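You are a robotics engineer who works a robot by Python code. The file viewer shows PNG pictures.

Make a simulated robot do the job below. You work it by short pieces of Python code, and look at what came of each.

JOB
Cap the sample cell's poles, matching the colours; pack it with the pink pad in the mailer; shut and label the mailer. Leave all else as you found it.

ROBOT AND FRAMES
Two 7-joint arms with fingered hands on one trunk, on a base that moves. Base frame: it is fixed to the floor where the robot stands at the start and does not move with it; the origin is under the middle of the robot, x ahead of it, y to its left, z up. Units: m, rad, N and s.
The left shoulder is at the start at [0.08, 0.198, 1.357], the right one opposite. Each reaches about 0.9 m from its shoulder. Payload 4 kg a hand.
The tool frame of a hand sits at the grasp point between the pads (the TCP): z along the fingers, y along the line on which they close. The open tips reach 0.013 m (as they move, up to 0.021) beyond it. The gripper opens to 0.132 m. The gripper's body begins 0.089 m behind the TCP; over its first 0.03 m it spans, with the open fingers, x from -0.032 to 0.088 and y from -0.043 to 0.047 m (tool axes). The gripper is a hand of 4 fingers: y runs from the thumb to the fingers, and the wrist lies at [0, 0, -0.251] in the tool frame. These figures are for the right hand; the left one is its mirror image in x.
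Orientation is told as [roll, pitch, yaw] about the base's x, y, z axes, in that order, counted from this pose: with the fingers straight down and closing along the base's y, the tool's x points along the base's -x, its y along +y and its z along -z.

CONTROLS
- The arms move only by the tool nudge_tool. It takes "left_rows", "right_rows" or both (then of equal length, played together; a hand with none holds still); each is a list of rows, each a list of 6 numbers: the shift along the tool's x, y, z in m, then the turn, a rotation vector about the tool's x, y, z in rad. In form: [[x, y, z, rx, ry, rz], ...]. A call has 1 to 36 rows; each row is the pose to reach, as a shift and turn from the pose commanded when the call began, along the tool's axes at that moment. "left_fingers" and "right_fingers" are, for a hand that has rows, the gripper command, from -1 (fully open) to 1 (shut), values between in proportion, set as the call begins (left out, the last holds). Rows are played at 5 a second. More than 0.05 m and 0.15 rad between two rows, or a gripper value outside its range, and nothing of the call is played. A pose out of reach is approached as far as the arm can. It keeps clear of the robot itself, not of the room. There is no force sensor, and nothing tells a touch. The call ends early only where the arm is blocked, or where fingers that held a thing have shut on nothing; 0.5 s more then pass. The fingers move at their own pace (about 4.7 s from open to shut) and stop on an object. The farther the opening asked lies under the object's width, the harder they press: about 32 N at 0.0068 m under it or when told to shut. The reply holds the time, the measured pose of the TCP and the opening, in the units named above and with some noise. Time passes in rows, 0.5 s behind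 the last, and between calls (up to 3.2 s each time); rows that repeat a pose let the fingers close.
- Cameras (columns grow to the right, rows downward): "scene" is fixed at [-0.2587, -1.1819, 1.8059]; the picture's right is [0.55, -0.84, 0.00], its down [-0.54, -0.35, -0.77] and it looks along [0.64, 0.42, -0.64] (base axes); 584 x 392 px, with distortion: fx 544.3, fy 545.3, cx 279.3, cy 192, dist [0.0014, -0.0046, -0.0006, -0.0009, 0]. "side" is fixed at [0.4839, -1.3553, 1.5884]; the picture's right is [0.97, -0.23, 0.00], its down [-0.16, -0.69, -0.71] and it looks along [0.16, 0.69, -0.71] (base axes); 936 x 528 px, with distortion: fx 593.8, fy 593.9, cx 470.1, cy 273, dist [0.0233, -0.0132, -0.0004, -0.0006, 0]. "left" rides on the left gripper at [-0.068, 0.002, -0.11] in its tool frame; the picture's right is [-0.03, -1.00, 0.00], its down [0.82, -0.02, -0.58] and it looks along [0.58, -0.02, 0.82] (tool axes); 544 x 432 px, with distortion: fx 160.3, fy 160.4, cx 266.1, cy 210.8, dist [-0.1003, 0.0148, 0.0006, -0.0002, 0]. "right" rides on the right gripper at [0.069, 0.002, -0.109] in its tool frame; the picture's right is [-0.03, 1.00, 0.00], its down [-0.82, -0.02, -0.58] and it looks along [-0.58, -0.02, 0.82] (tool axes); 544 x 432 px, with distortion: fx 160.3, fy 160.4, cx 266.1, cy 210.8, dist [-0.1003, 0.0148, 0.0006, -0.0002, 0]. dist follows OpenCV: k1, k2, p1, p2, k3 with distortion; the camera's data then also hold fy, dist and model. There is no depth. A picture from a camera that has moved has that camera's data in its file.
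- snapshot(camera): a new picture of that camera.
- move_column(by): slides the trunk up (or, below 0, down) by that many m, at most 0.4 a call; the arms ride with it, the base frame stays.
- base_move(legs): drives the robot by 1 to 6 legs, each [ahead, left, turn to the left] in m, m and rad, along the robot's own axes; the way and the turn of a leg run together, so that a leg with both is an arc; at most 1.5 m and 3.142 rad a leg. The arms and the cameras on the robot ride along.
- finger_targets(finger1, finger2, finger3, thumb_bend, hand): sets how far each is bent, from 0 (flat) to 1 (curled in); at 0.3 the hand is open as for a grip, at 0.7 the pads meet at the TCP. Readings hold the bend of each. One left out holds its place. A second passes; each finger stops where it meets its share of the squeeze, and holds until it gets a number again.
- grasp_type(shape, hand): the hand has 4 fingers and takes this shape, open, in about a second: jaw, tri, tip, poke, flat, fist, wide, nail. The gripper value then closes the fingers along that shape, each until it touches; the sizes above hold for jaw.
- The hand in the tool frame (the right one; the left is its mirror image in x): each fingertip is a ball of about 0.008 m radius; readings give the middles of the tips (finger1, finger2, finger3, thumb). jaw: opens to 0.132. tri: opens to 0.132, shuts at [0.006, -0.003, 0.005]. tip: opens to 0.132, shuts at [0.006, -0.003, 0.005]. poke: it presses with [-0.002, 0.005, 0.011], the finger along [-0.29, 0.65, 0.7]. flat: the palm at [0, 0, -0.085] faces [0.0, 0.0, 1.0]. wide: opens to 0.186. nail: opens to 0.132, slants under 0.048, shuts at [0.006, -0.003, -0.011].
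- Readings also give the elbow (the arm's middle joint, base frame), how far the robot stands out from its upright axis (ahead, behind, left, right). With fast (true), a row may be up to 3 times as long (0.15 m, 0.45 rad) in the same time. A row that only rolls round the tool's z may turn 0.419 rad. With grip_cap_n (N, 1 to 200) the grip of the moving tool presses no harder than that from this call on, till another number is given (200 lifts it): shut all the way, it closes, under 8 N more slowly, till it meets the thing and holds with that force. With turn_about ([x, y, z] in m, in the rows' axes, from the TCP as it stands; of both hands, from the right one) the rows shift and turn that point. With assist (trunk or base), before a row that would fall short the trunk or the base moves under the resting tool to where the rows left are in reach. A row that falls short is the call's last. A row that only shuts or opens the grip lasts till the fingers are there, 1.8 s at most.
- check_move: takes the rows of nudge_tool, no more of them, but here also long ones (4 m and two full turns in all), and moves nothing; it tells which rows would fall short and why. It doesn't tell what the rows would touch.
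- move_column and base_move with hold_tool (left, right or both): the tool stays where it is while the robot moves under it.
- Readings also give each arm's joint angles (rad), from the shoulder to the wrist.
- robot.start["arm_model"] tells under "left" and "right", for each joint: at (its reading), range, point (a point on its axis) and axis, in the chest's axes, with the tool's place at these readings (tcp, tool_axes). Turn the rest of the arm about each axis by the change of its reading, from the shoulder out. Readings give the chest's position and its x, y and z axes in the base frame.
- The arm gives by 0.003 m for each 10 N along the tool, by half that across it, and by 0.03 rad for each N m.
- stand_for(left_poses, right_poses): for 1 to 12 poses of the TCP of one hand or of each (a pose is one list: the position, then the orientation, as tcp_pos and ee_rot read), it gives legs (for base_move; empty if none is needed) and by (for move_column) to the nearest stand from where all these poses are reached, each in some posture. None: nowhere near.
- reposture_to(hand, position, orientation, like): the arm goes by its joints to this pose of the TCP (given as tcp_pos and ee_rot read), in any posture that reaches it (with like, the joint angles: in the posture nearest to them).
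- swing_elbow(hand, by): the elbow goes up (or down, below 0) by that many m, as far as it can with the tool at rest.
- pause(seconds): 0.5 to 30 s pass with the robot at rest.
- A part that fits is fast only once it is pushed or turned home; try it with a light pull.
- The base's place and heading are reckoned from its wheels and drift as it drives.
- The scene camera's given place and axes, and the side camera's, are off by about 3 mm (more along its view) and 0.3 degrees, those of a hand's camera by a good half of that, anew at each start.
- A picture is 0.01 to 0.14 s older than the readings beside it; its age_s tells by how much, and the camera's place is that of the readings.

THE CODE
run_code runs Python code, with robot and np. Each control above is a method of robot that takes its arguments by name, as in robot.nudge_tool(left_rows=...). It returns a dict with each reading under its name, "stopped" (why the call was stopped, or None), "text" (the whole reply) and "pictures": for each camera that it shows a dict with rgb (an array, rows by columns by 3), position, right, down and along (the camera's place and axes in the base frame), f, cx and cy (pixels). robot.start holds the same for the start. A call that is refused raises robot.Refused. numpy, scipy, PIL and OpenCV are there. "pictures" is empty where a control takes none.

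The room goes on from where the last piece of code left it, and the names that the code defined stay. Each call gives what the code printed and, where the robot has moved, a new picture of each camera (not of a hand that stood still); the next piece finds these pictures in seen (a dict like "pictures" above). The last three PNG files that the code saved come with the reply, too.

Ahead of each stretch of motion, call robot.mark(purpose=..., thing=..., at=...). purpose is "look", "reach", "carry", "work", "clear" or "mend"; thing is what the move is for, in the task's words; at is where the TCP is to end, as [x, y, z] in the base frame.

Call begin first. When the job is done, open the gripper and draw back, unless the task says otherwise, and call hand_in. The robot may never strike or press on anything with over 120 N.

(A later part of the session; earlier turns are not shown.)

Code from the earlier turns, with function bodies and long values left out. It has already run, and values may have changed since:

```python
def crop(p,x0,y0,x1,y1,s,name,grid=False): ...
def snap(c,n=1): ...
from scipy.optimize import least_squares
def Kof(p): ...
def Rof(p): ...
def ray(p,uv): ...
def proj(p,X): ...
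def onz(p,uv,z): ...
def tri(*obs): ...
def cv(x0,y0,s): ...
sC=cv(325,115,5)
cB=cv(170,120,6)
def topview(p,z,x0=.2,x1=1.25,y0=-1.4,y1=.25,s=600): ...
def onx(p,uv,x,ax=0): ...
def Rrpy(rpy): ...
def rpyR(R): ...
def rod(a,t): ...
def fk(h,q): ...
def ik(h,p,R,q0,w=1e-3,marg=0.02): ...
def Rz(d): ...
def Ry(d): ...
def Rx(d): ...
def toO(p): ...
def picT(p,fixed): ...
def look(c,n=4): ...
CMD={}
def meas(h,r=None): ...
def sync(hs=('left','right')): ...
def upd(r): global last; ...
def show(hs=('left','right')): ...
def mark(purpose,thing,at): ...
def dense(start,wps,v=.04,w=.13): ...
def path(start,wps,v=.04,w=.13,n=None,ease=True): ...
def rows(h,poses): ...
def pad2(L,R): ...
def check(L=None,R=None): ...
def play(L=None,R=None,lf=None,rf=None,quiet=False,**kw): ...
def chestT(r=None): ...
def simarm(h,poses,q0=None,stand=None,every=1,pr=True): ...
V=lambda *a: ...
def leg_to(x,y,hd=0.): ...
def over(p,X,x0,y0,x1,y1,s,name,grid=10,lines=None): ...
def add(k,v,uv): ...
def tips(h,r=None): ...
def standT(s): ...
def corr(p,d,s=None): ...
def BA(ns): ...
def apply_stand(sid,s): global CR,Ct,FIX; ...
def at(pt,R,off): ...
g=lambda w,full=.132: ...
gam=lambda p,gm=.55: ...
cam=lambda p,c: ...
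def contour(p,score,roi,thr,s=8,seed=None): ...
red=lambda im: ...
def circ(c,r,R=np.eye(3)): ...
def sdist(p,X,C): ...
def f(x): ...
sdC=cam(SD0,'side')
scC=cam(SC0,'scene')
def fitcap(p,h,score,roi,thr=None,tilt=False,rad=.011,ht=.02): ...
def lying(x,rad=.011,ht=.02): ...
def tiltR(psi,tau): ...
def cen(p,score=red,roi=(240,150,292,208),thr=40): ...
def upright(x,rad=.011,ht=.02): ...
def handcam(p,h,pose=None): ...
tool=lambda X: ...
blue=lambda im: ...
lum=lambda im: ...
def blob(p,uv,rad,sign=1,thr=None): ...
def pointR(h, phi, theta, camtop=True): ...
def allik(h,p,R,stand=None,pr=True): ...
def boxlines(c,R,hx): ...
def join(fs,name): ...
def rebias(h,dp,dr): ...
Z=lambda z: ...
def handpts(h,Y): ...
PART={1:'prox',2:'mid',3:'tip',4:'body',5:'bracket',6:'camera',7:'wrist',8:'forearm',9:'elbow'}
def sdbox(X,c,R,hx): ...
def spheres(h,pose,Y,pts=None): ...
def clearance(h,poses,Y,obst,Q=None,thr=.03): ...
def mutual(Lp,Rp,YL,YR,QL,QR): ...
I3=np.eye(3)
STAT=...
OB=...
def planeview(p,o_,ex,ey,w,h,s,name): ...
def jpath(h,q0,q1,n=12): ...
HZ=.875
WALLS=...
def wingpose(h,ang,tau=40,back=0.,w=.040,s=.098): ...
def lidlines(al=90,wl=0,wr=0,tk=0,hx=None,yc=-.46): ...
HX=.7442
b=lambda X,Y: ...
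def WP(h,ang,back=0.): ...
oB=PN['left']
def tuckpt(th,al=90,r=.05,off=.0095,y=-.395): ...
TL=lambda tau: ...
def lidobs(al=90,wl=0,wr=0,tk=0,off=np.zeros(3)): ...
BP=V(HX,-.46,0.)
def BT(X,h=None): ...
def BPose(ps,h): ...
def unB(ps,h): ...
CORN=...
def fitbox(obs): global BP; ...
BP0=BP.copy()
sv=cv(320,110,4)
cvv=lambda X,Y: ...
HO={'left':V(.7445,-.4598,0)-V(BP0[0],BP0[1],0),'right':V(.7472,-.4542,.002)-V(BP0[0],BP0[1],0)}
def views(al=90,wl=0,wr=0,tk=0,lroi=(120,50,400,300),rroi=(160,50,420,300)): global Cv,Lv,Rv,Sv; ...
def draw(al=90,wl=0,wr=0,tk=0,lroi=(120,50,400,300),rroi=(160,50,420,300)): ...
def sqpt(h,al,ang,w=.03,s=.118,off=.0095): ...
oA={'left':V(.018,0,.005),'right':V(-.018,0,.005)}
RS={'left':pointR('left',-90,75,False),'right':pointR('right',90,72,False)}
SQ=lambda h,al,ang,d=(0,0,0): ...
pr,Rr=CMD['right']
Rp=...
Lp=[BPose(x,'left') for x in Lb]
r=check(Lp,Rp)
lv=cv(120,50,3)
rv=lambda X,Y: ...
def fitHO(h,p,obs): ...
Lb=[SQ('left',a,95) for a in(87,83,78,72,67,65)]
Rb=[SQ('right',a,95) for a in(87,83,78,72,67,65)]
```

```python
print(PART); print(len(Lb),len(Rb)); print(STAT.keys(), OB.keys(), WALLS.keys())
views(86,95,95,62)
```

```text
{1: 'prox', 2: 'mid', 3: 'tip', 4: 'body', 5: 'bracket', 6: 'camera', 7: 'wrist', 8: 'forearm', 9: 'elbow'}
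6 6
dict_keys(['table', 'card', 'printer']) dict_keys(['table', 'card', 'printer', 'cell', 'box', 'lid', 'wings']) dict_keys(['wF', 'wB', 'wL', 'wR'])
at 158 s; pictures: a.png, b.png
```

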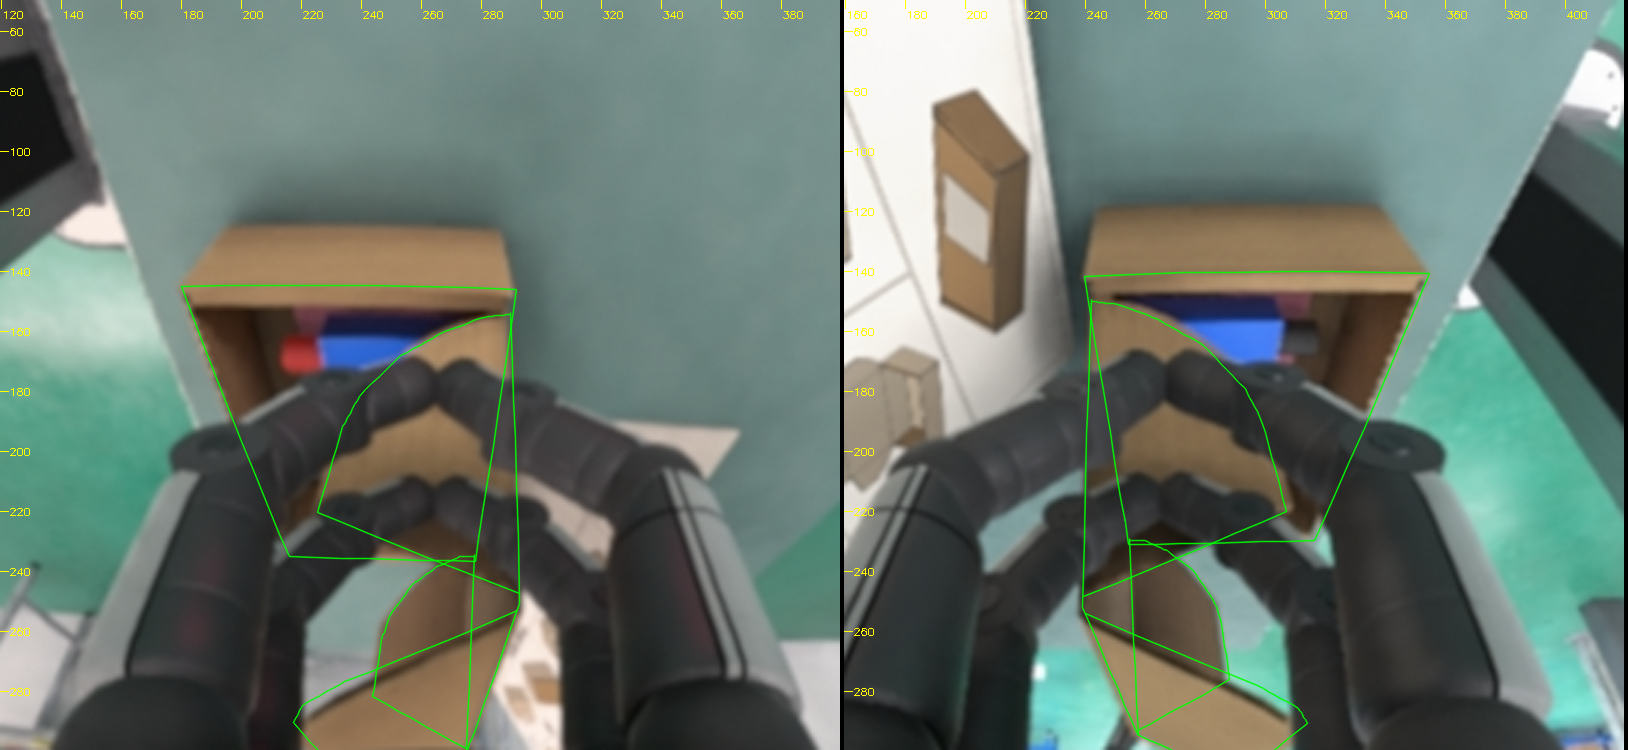

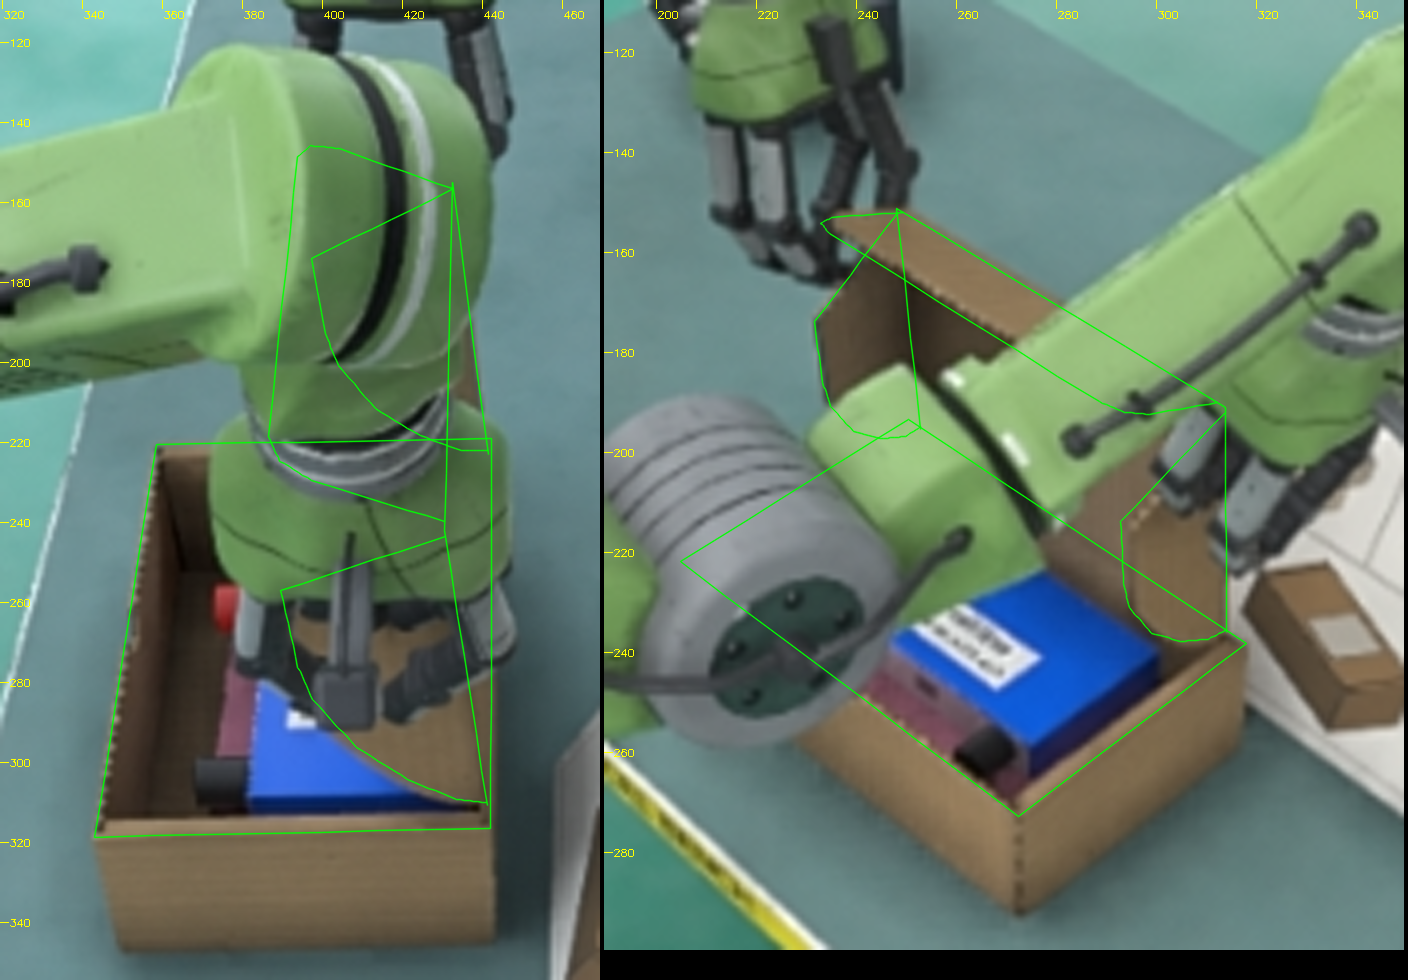

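```python
als=[87.5,84.5,80.5,76,71.5,67.5,64,62,61]
Lb=[BPose(SQ('left',a,95),'left') for a in als]; Rb=[BPose(SQ('right',a,95),'right') for a in als]
print(np.round(Lb[0][0]-CMD['left'][0],4),np.round(Rb[0][0]-CMD['right'][0],4))
r=check(Lb,Rb)
mark('work','mailer',Rb[-1][0])
r=play(Lb,Rb)
views(58,95,95,62)
```

```text
[-0.0031 -0.0002 -0.0009] [-0.0031 -0.0002 -0.0009]
9 rows: every row is in reach
left fingertips at the last pose, as now bent (base frame): [[0.547, -0.463, 0.953], [0.54, -0.497, 0.963], [0.553, -0.499, 0.963], [0.56, -0.465, 0.954]]
right fingertips at the last pose, as now bent (base frame): [[0.488, -0.756, 0.953], [0.497, -0.723, 0.964], [0.508, -0.725, 0.963], [0.499, -0.759, 0.952]]
t 160.6 stopped None
left [ 0.6562 -0.3305  0.9624] rpy [-0.1 14.8 92.9] err [-0.0002  0.0002 -0.0002] [ 0.2 -0.  -0.1] w 0.0006 q [-0.18 -0.52  1.33  1.12  2.52  2.37 -0.57] elb [ 0.354 -0.21   1.13 ]
right [ 0.6702 -0.5959  0.9638] rpy [  0.1 -18.4  93.1] err [ 0.0001  0.0002 -0.0012] [0.4 0.1 0.1] w 0.0001 q [ 0.21 -0.41  1.31  1.    2.42  2.59 -1.2 ] elb [ 0.38  -0.613  1.136]
at 161 s; pictures: scene, right, left, side, a.png, b.png
```

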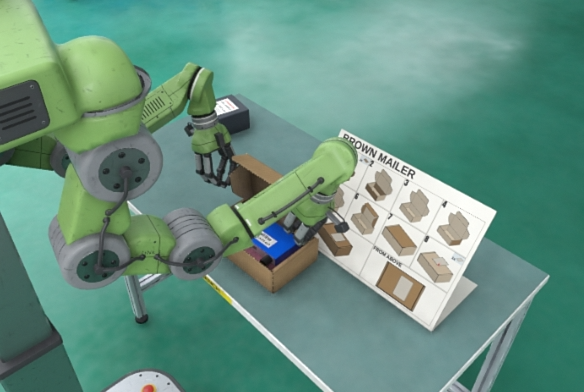

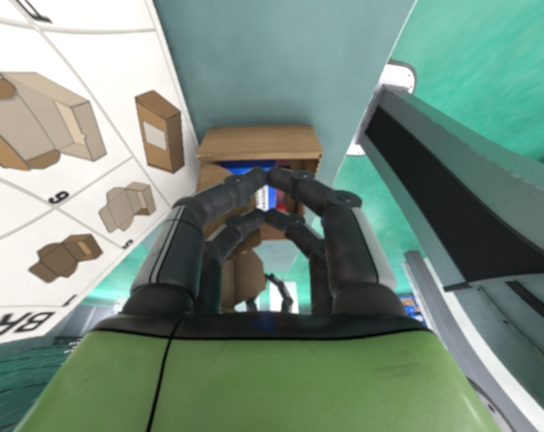

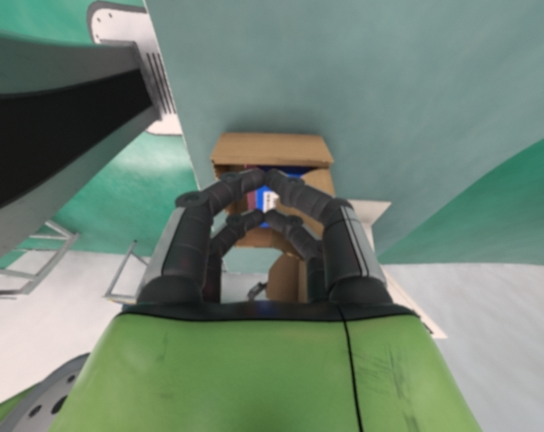

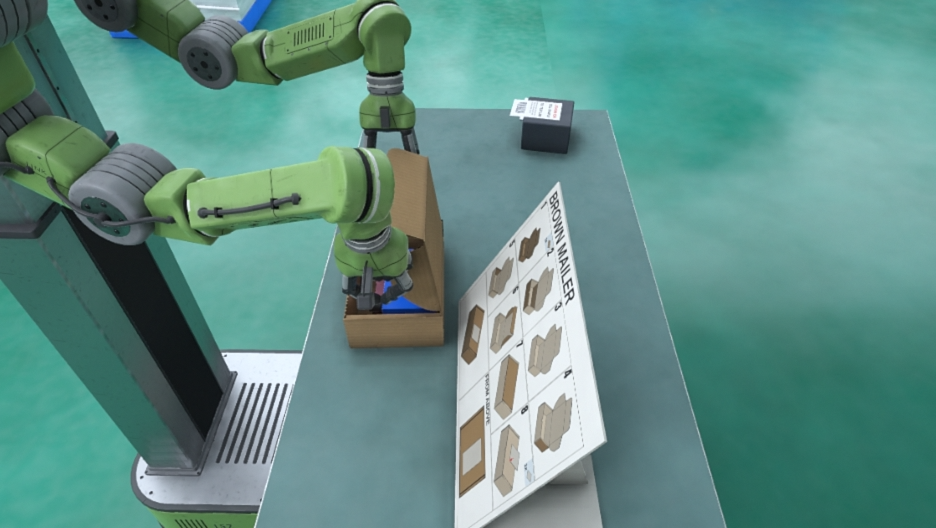

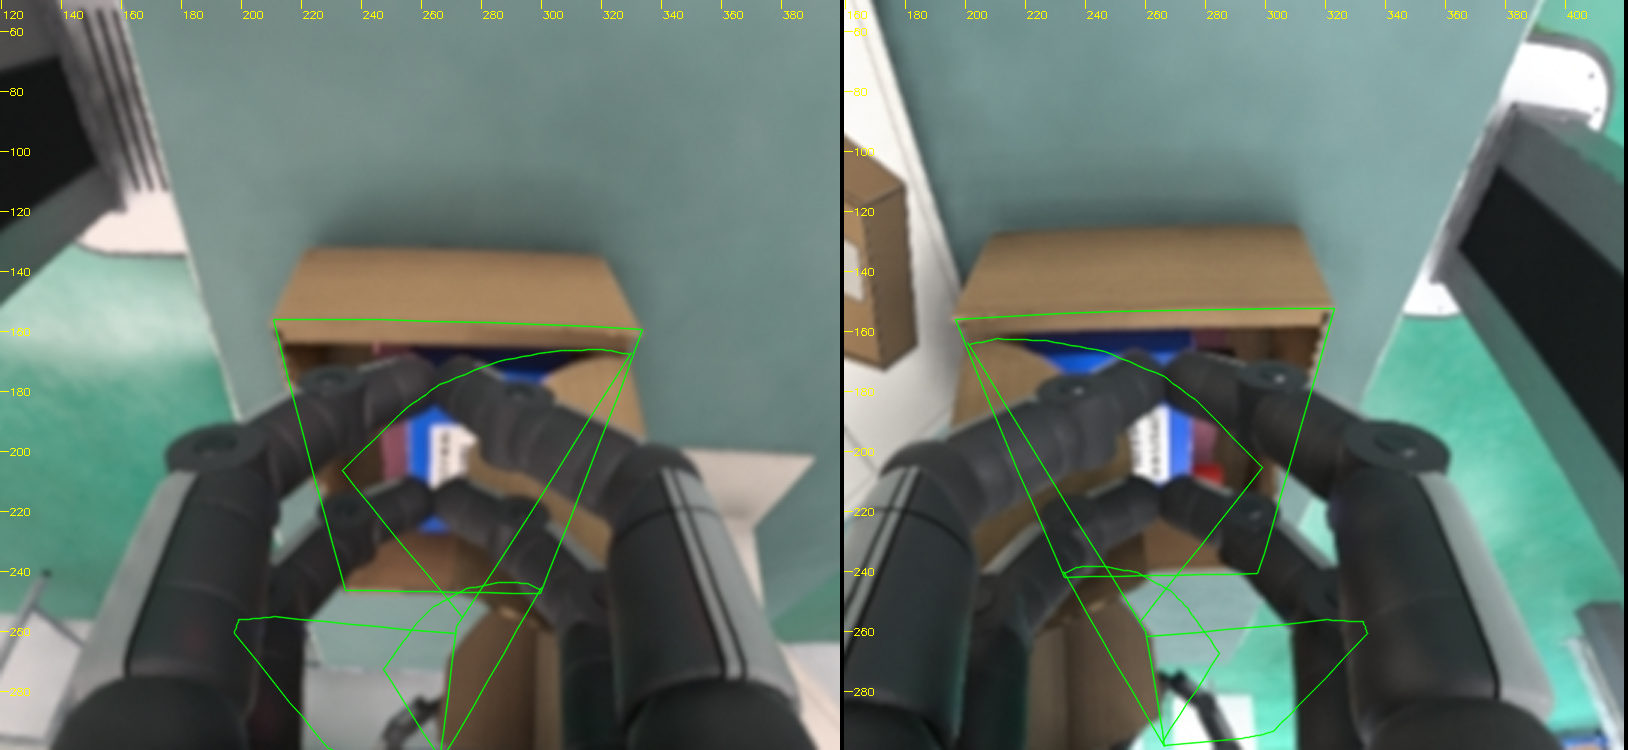

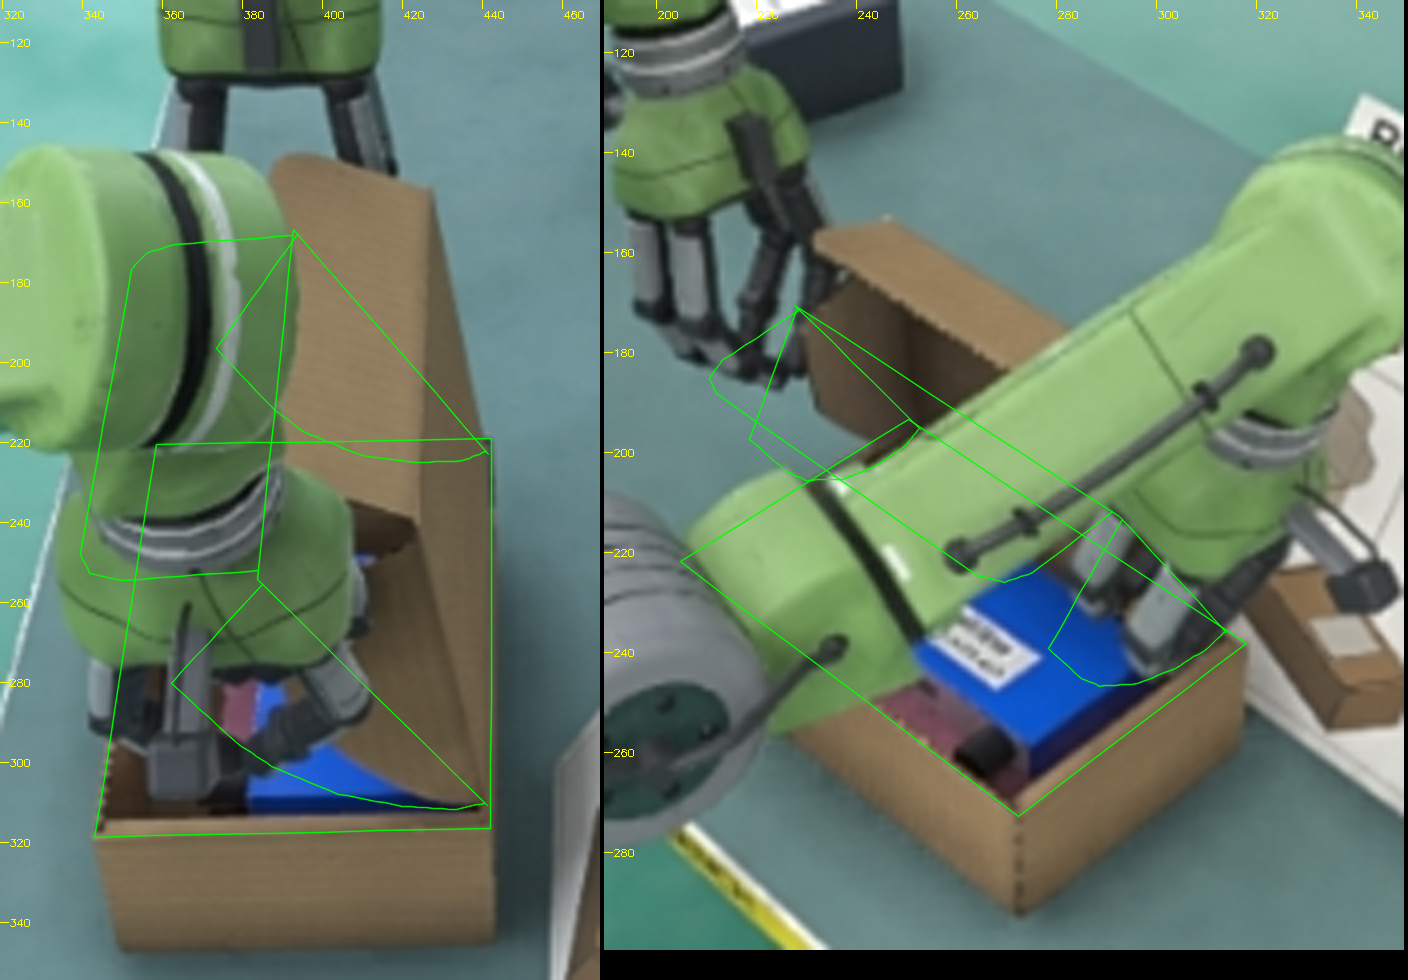

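```python
draw(83,100,100,62,lroi=(180,100,400,320),rroi=(150,100,370,320)); print(tips('left'),tips('right'))
```

```text
[[ 0.6483 -0.3141  0.9542]
 [ 0.6502 -0.3491  0.9631]
 [ 0.6639 -0.3487  0.9634]
 [ 0.6618 -0.3134  0.9538]] [[ 0.6637 -0.6121  0.9545]
 [ 0.6637 -0.5778  0.9655]
 [ 0.6763 -0.5776  0.9647]
 [ 0.6764 -0.612   0.9539]]
at 161 s; pictures: a.png, b.png
```

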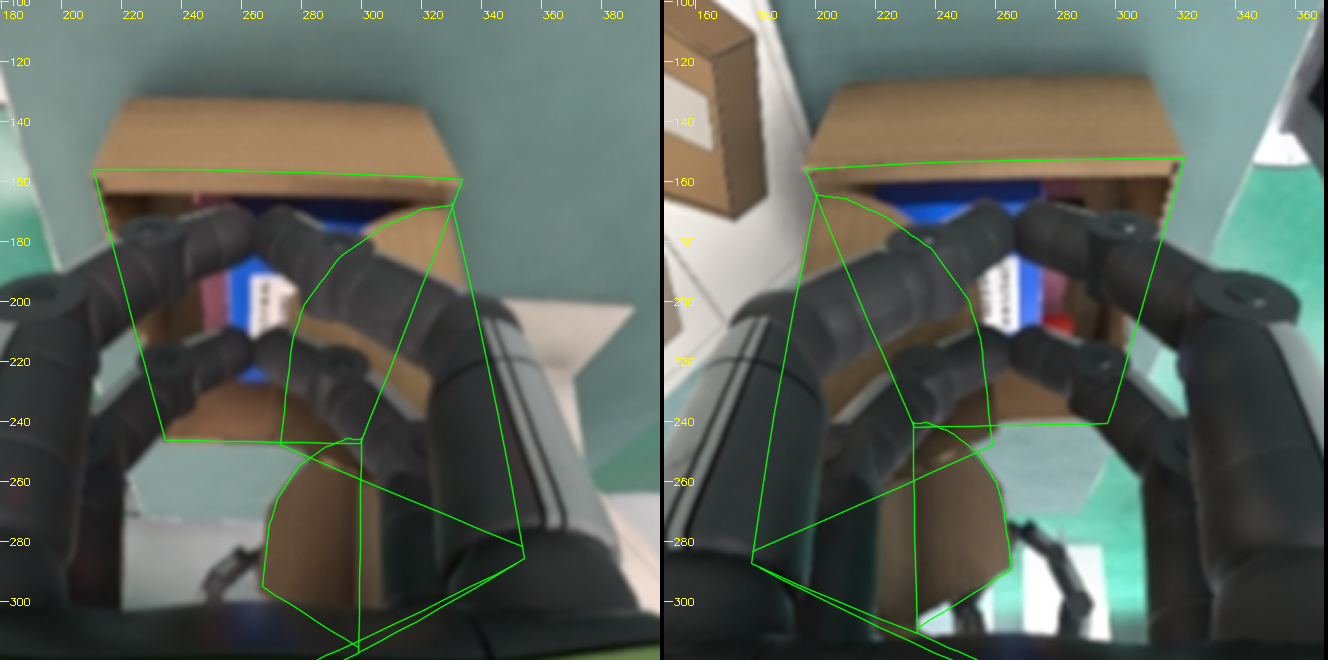

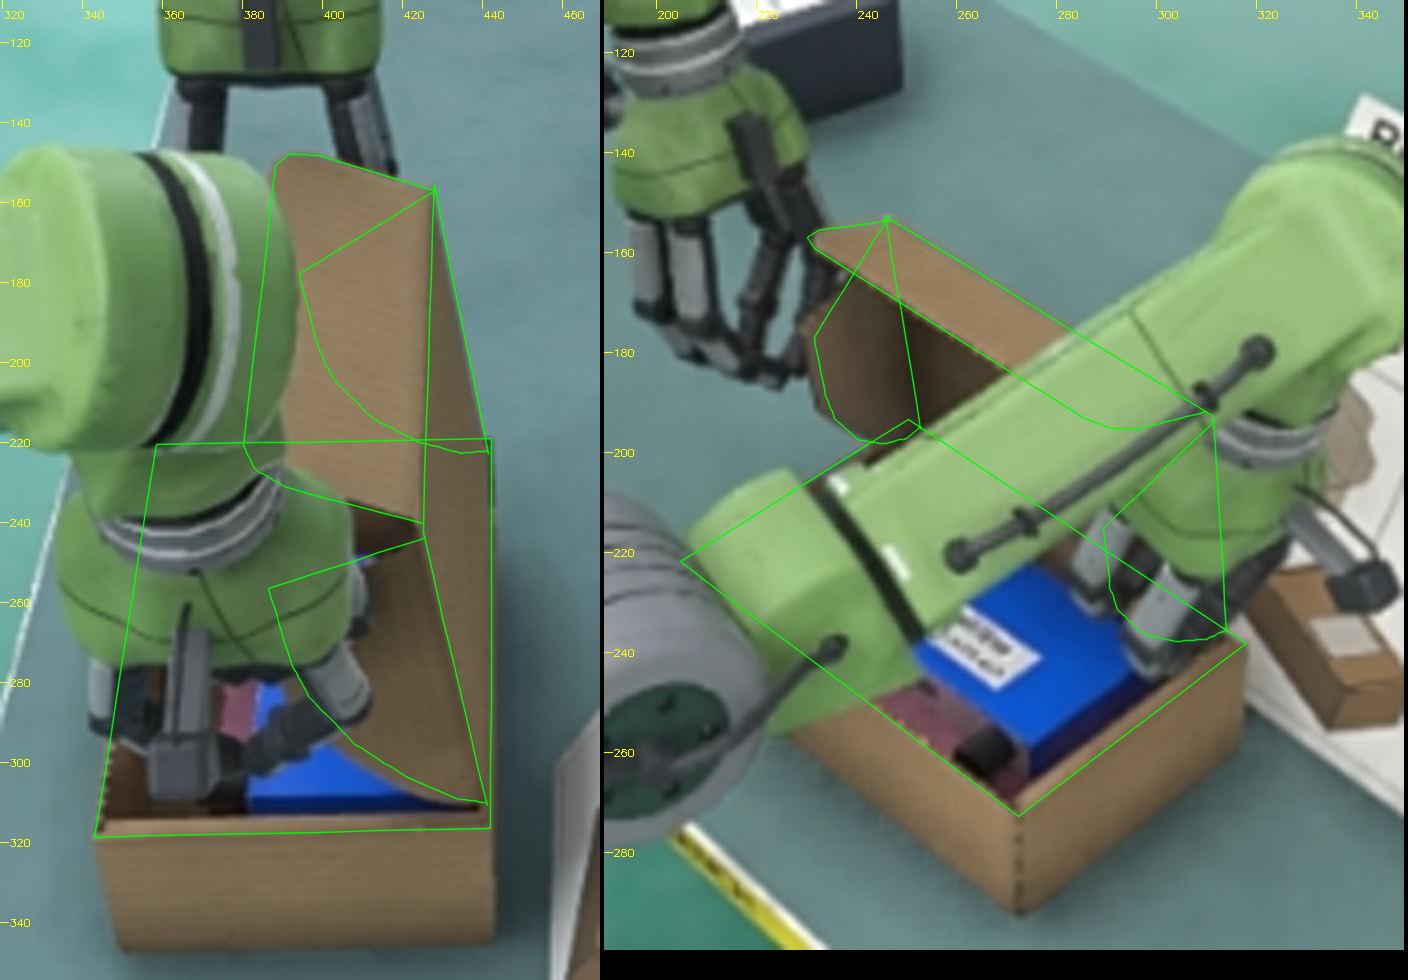

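```python
def lidpt(h,al,u,w,s):
    sg=1 if h=='left' else -1; a=np.radians(al); es=V(-np.cos(a),0,np.sin(a)); en=V(-np.sin(a),0,-np.cos(a)); ey=V(0,sg,0)
    return V(HX,-.46,HZ)+(.1085+u)*ey+s*es+w*en
def tolid(h,al,X):
    sg=1 if h=='left' else -1; a=np.radians(al); es=V(-np.cos(a),0,np.sin(a)); en=V(-np.sin(a),0,-np.cos(a)); ey=V(0,sg,0); d=np.array(X)-V(HX,-.46,HZ)
    return np.stack([d@ey-.1085,d@en,d@es],-1)
R0r=Rx(-18)@RS['right']; print(R0r.round(2))
YH=.0255
# right hand: tool y = -x base, so the rear inner ball is at tool (-.018,-Y), the front inner at (-.018,+Y)
oRear=V(-.018,-YH,.005); oFront=V(-.018,YH,.005)
HK=lambda al,u=-.018,w=-.0095,s=.11,yaw=30,tilt=18:at(lidpt('right',al,u,w,s),Rx(tilt)@Rz(yaw)@R0r,oRear)
st=SQ('right',61,95)
print('start rear/front (opened) at 83',tolid('right',83,st[0]+st[1]@oRear),tolid('right',83,st[0]+st[1]@oFront))
wp=[HK(83,.0078,.024,.104,7),HK(84,.0125,.003,.108,13),HK(89,.012,-.009,.11,19),HK(90,.001,-.0135,.11,24),HK(90,-.015,-.012,.11,29),HK(86),HK(80),HK(75)]
for p in wp: print(tolid('right',85,p[0]+p[1]@oRear).round(4),tolid('right',85,p[0]+p[1]@oFront).round(4))
for a in(75,60,45,35,25,10,0):
    p=HK(a); print(a,tolid('right',a,p[0]+p[1]@oFront).round(4))
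    Q=simarm('right',[BPose(p,'right')],pr=True)
    clearance('right',[p],YH,{**STAT,**WALLS,**lidobs(a,95,95,62)},Q,.012)
Q=simarm('right',[BPose(p,'right') for p in wp])
for i,p in enumerate(wp): clearance('right',[p],YH,{**STAT,**WALLS,**lidobs([83,85,88,89,89,86,80,75][i],95,95,62)},Q[i:i+1],.012)
```

```text
[[-0. -1.  0.]
 [-1.  0.  0.]
 [-0. -0. -1.]]
start rear/front (opened) at 83 [0.0068 0.0474 0.0948] [0.0068 0.098  0.101 ]
[0.0078 0.0276 0.1031] [0.0137 0.0782 0.1056]
[0.0125 0.0049 0.1079] [0.0234 0.0547 0.1087]
[ 0.012  -0.0167  0.1091] [0.0278 0.0318 0.1082]
[ 0.001  -0.023   0.1084] [0.0207 0.0239 0.1061]
[-0.015  -0.0215  0.1085] [0.0085 0.0236 0.1048]
[-0.018  -0.0114  0.1098] [0.0063 0.0333 0.1058]
[-0.018   0.0001  0.1104] [0.0063 0.0448 0.1064]
[-0.018   0.0097  0.11  ] [0.0063 0.0544 0.106 ]
75 [0.0063 0.0352 0.1138]
0 e0.000 [ 0.15 -0.19  1.3   0.8   2.47  2.53 -1.62] elb [ 0.43 -0.61  1.16] wr [ 0.72 -0.66  1.22]
right {'lid': (0.0, 0, 'tip'), 'wingR': (-0.0002, 0, 'tip')}
60 [0.0063 0.0327 0.1253]
0 e0.000 [ 0.16 -0.34  1.35  0.88  2.46  2.53 -1.63] elb [ 0.4  -0.61  1.15] wr [ 0.7  -0.66  1.21]
right {'lid': (0.0, 0, 'tip'), 'wingR': (-0.0004, 0, 'tip')}
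45 [0.0063 0.0273 0.1357]
0 e0.000 [ 0.18 -0.45  1.36  0.97  2.48  2.5  -1.63] elb [ 0.38 -0.61  1.14] wr [ 0.67 -0.66  1.2 ]
right {'lid': (0.0, 0, 'tip'), 'wingR': (-0.0009, 0, 'tip')}
35 [0.0063 0.0223 0.1417]
0 e0.000 [ 0.18 -0.5   1.33  1.03  2.51  2.47 -1.62] elb [ 0.36 -0.6   1.13] wr [ 0.66 -0.66  1.18]
right {'lid': (0.0, 0, 'tip'), 'tuck': (0.0085, 0, 'tip'), 'wingR': (-0.0002, 0, 'tip')}
25 [0.0063 0.0163 0.1467]
0 e0.000 [ 0.19 -0.54  1.3   1.07  2.54  2.42 -1.6 ] elb [ 0.35 -0.6   1.12] wr [ 0.65 -0.66  1.17]
right {'lid': (-0.0, 0, 'tip'), 'tuck': (0.0055, 0, 'tip'), 'wingR': (0.001, 0, 'tip')}
10 [0.0063 0.0059 0.1521]
0 e0.000 [ 0.2  -0.56  1.22  1.11  2.59  2.34 -1.56] elb [ 0.34 -0.6   1.11] wr [ 0.64 -0.66  1.14]
right {'wR': (0.0113, 0, 'tip'), 'lid': (0.0, 0, 'tip'), 'tuck': (0.0028, 0, 'tip'), 'wingR': (0.0013, 0, 'tip')}
0 [ 0.0063 -0.0016  0.1542]
0 e0.000 [ 0.2  -0.55  1.17  1.11  2.63  2.27 -1.53] elb [ 0.33 -0.6   1.11] wr [ 0.63 -0.66  1.12]
right {'wF': (-0.0044, 0, 'tip'), 'wR': (-0.0076, 0, 'tip'), 'lid': (-0.0, 0, 'tip'), 'tuck': (0.0034, 0, 'tip'), 'wingR': (0.0016, 0, 'tip')}
0 e0.000 [ 0.21 -0.3   1.32  0.89  2.41  2.59 -1.32] elb [ 0.41 -0.62  1.15] wr [ 0.7  -0.68  1.22]
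1 e0.000 [ 0.21 -0.17  1.28  0.8   2.43  2.57 -1.41] elb [ 0.43 -0.62  1.16] wr [ 0.72 -0.68  1.22]
2 e0.000 [ 0.2  -0.05  1.21  0.72  2.46  2.53 -1.48] elb [ 0.45 -0.62  1.16] wr [ 0.75 -0.68  1.22]
3 e0.000 [ 0.17 -0.02  1.19  0.71  2.48  2.5  -1.52] elb [ 0.46 -0.62  1.17] wr [ 0.76 -0.67  1.22]
4 e0.000 [ 0.14 -0.03  1.19  0.72  2.5   2.49 -1.57] elb [ 0.46 -0.62  1.16] wr [ 0.76 -0.66  1.22]
5 e0.000 [ 0.14 -0.09  1.23  0.74  2.49  2.5  -1.59] elb [ 0.45 -0.61  1.16] wr [ 0.75 -0.65  1.22]
6 e0.000 [ 0.15 -0.15  1.27  0.77  2.48  2.52 -1.6 ] elb [ 0.44 -0.61  1.16] wr [ 0.73 -0.66  1.22]
7 e0.000 [ 0.15 -0.2   1.3   0.79  2.47  2.53 -1.61] elb [ 0.43 -0.61  1.16] wr [ 0.72 -0.66  1.22]
right {'lid': (0.006, 0, 'mid'), 'wingR': (0.0004, 0, 'tip')}
right {'lid': (0.005, 0, 'tip'), 'wingR': (0.0034, 0, 'tip')}
right {'lid': (0.0073, 0, 'tip'), 'wingR': (0.0072, 0, 'tip')}
right {'lid': (0.006, 0, 'tip'), 'wingR': (0.0074, 0, 'tip')}
right {'lid': (0.0044, 0, 'tip'), 'wingR': (0.0017, 0, 'tip')}
right {'lid': (0.0, 0, 'tip'), 'wingR': (-0.0002, 0, 'tip')}
right {'lid': (0.0, 0, 'tip'), 'wingR': (-0.0002, 0, 'tip')}
right {'lid': (0.0, 0, 'tip'), 'wingR': (-0.0002, 0, 'tip')}
at 161 s; pictures: none, as the robot has not moved
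```

```python
HK=lambda al,u=-.018,w=-.0095,s=.106,yaw=30,tilt=18:at(lidpt('right',al,u,w,s),Rx(tilt)@Rz(yaw)@R0r,oRear)
wp=[HK(83,.0078,.024,.102,7),HK(84,.0125,.003,.105,13),HK(89,.012,-.009,.106,19),HK(90,.001,-.0135,.106,24),HK(90,-.015,-.012,.106,29),HK(86),HK(80),HK(73)]
Rb=path(CMD['right'],[BPose(p,'right') for p in wp],v=.010,w=.08)
print(len(Rb)); r=check(None,Rb)
mark('work','mailer',Rb[-1][0])
r=play(None,Rb,rf=g(2*YH-.016,.186),grip_cap_n=30)
print(tips('right')); views(73,97,96,62,lroi=(160,100,400,320),rroi=(160,80,400,320))
```

```text
16
16 rows: every row is in reach
right fingertips at the last pose, as now bent (base frame): [[0.548, -0.755, 0.966], [0.539, -0.722, 0.976], [0.551, -0.718, 0.977], [0.561, -0.752, 0.967]]
t 164.3 stopped None
right [ 0.7217 -0.5794  0.9775] rpy [ -9.2 -15.7 124.1] err [ 0.0034 -0.0009 -0.0001] [ 0.1  0.1 -0.2] w 0.0351 q [ 0.15 -0.2   1.28  0.81  2.48  2.51 -1.6 ] elb [ 0.424 -0.61   1.157]
[[ 0.7105 -0.605   0.9643]
 [ 0.6902 -0.5769  0.9734]
 [ 0.7358 -0.549   0.9813]
 [ 0.7527 -0.5801  0.9713]]
at 164 s; pictures: scene, right, side, a.png, b.png
```

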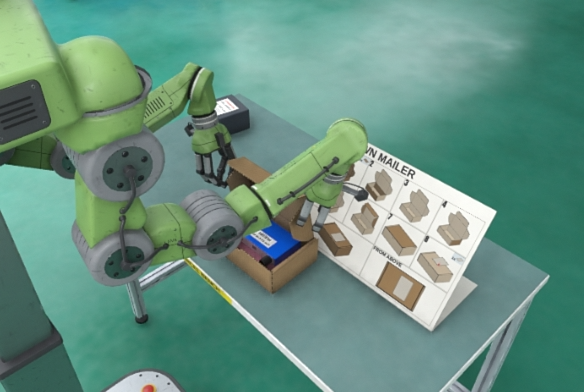

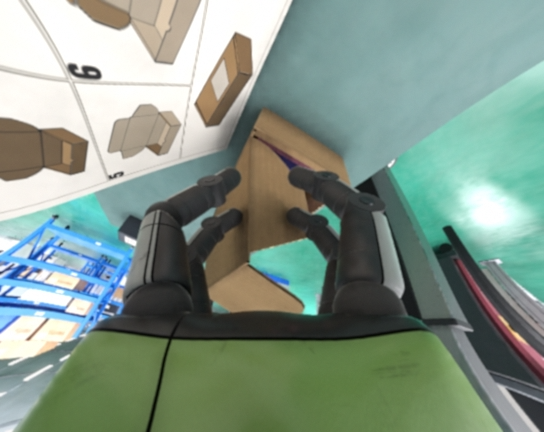

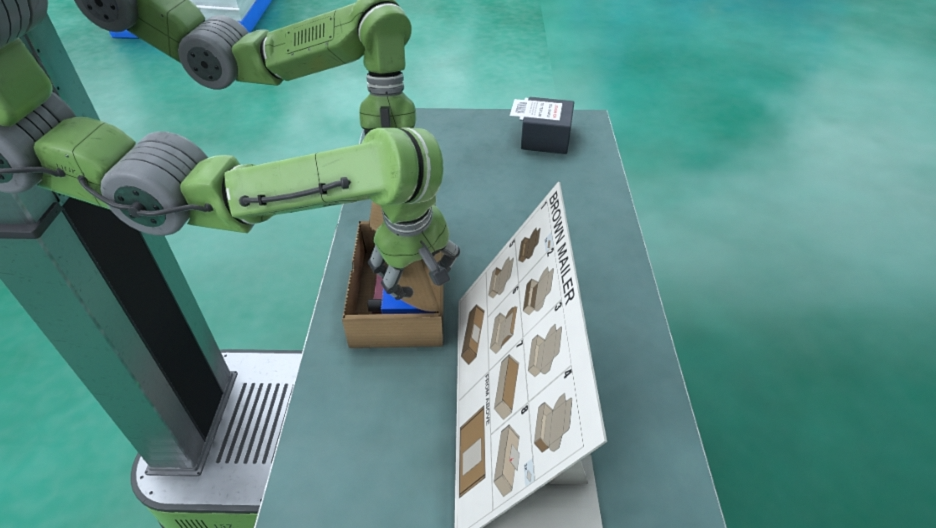

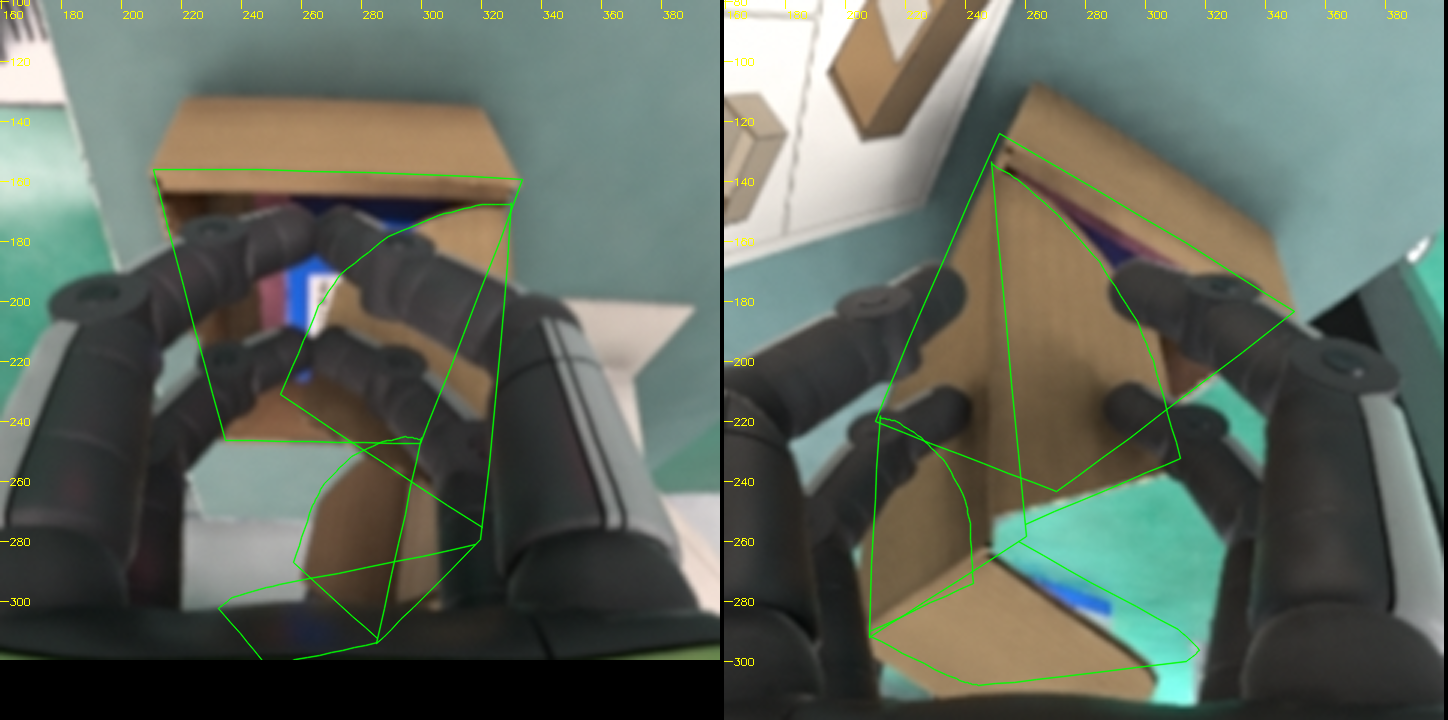

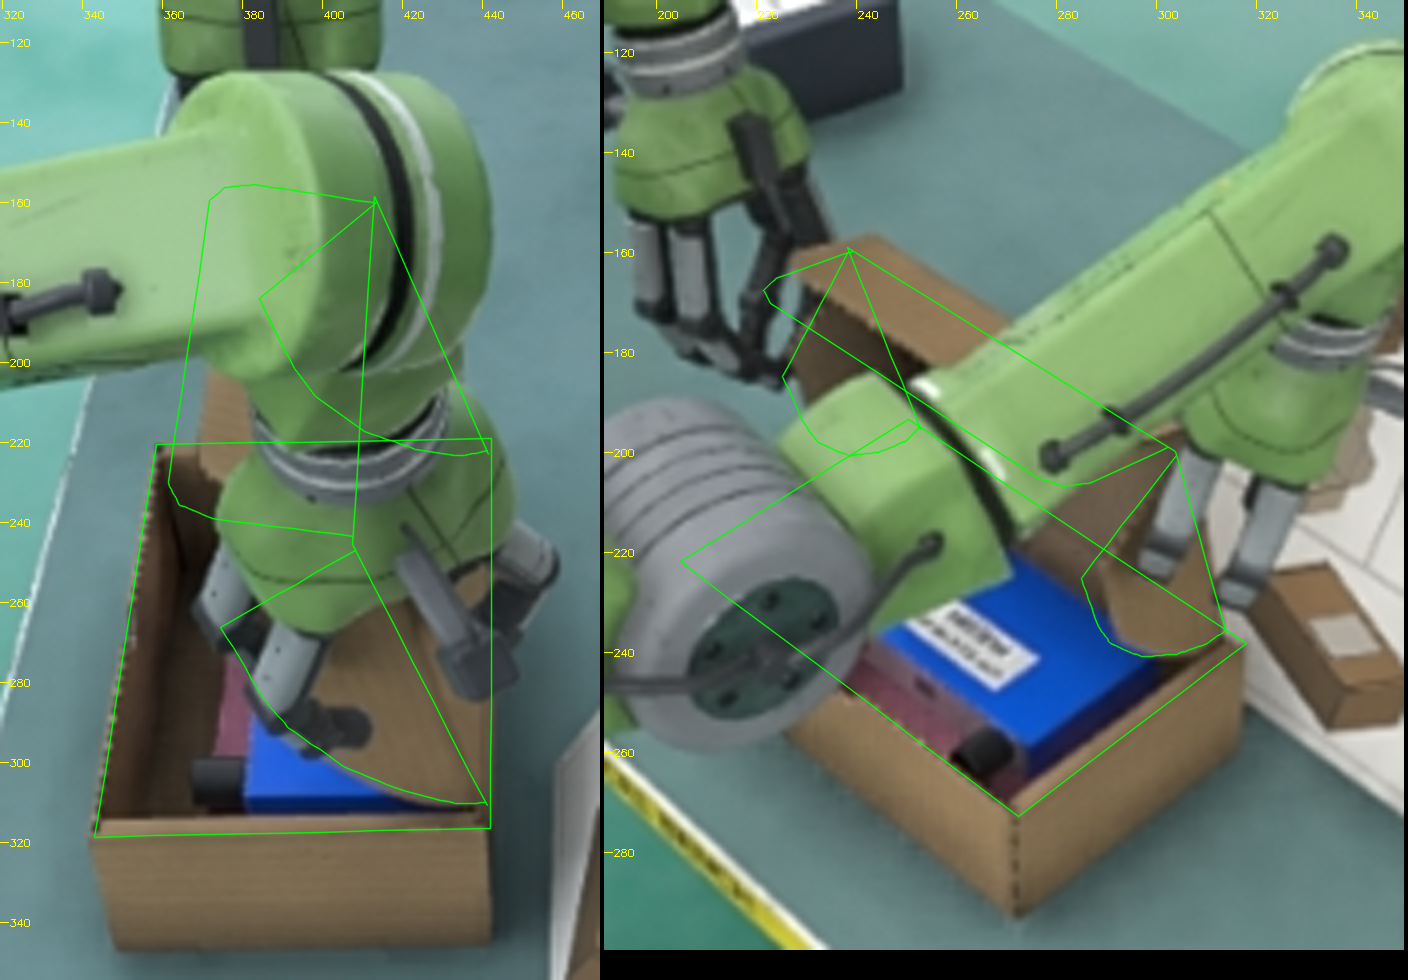

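```python
Rb=[BPose(HK(a,s=s),'right') for a,s in((72,.1045),(69.5,.1025),(66,.101),(62,.0995),(58,.098),(55,.097),(54,.0967))]
mark('work','mailer',Rb[-1][0])
r=play(None,Rb)
print(tips('right')); views(58,96,96,62,lroi=(160,100,400,320),rroi=(160,80,400,320))
```

```text
t 166.2 stopped None
right [ 0.6933 -0.5806  0.9594] rpy [ -9.5 -15.9 124.2] err [ 0.0022 -0.0006  0.0021] [ 0.4 -0.  -0.2] w 0.0341 q [ 0.17 -0.33  1.3   0.91  2.51  2.48 -1.6 ] elb [ 0.397 -0.612  1.144]
[[ 0.6821 -0.6061  0.946 ]
 [ 0.6622 -0.5777  0.9556]
 [ 0.7057 -0.5506  0.9634]
 [ 0.7243 -0.5812  0.9533]]
at 166 s; pictures: scene, right, side, a.png, b.png
```

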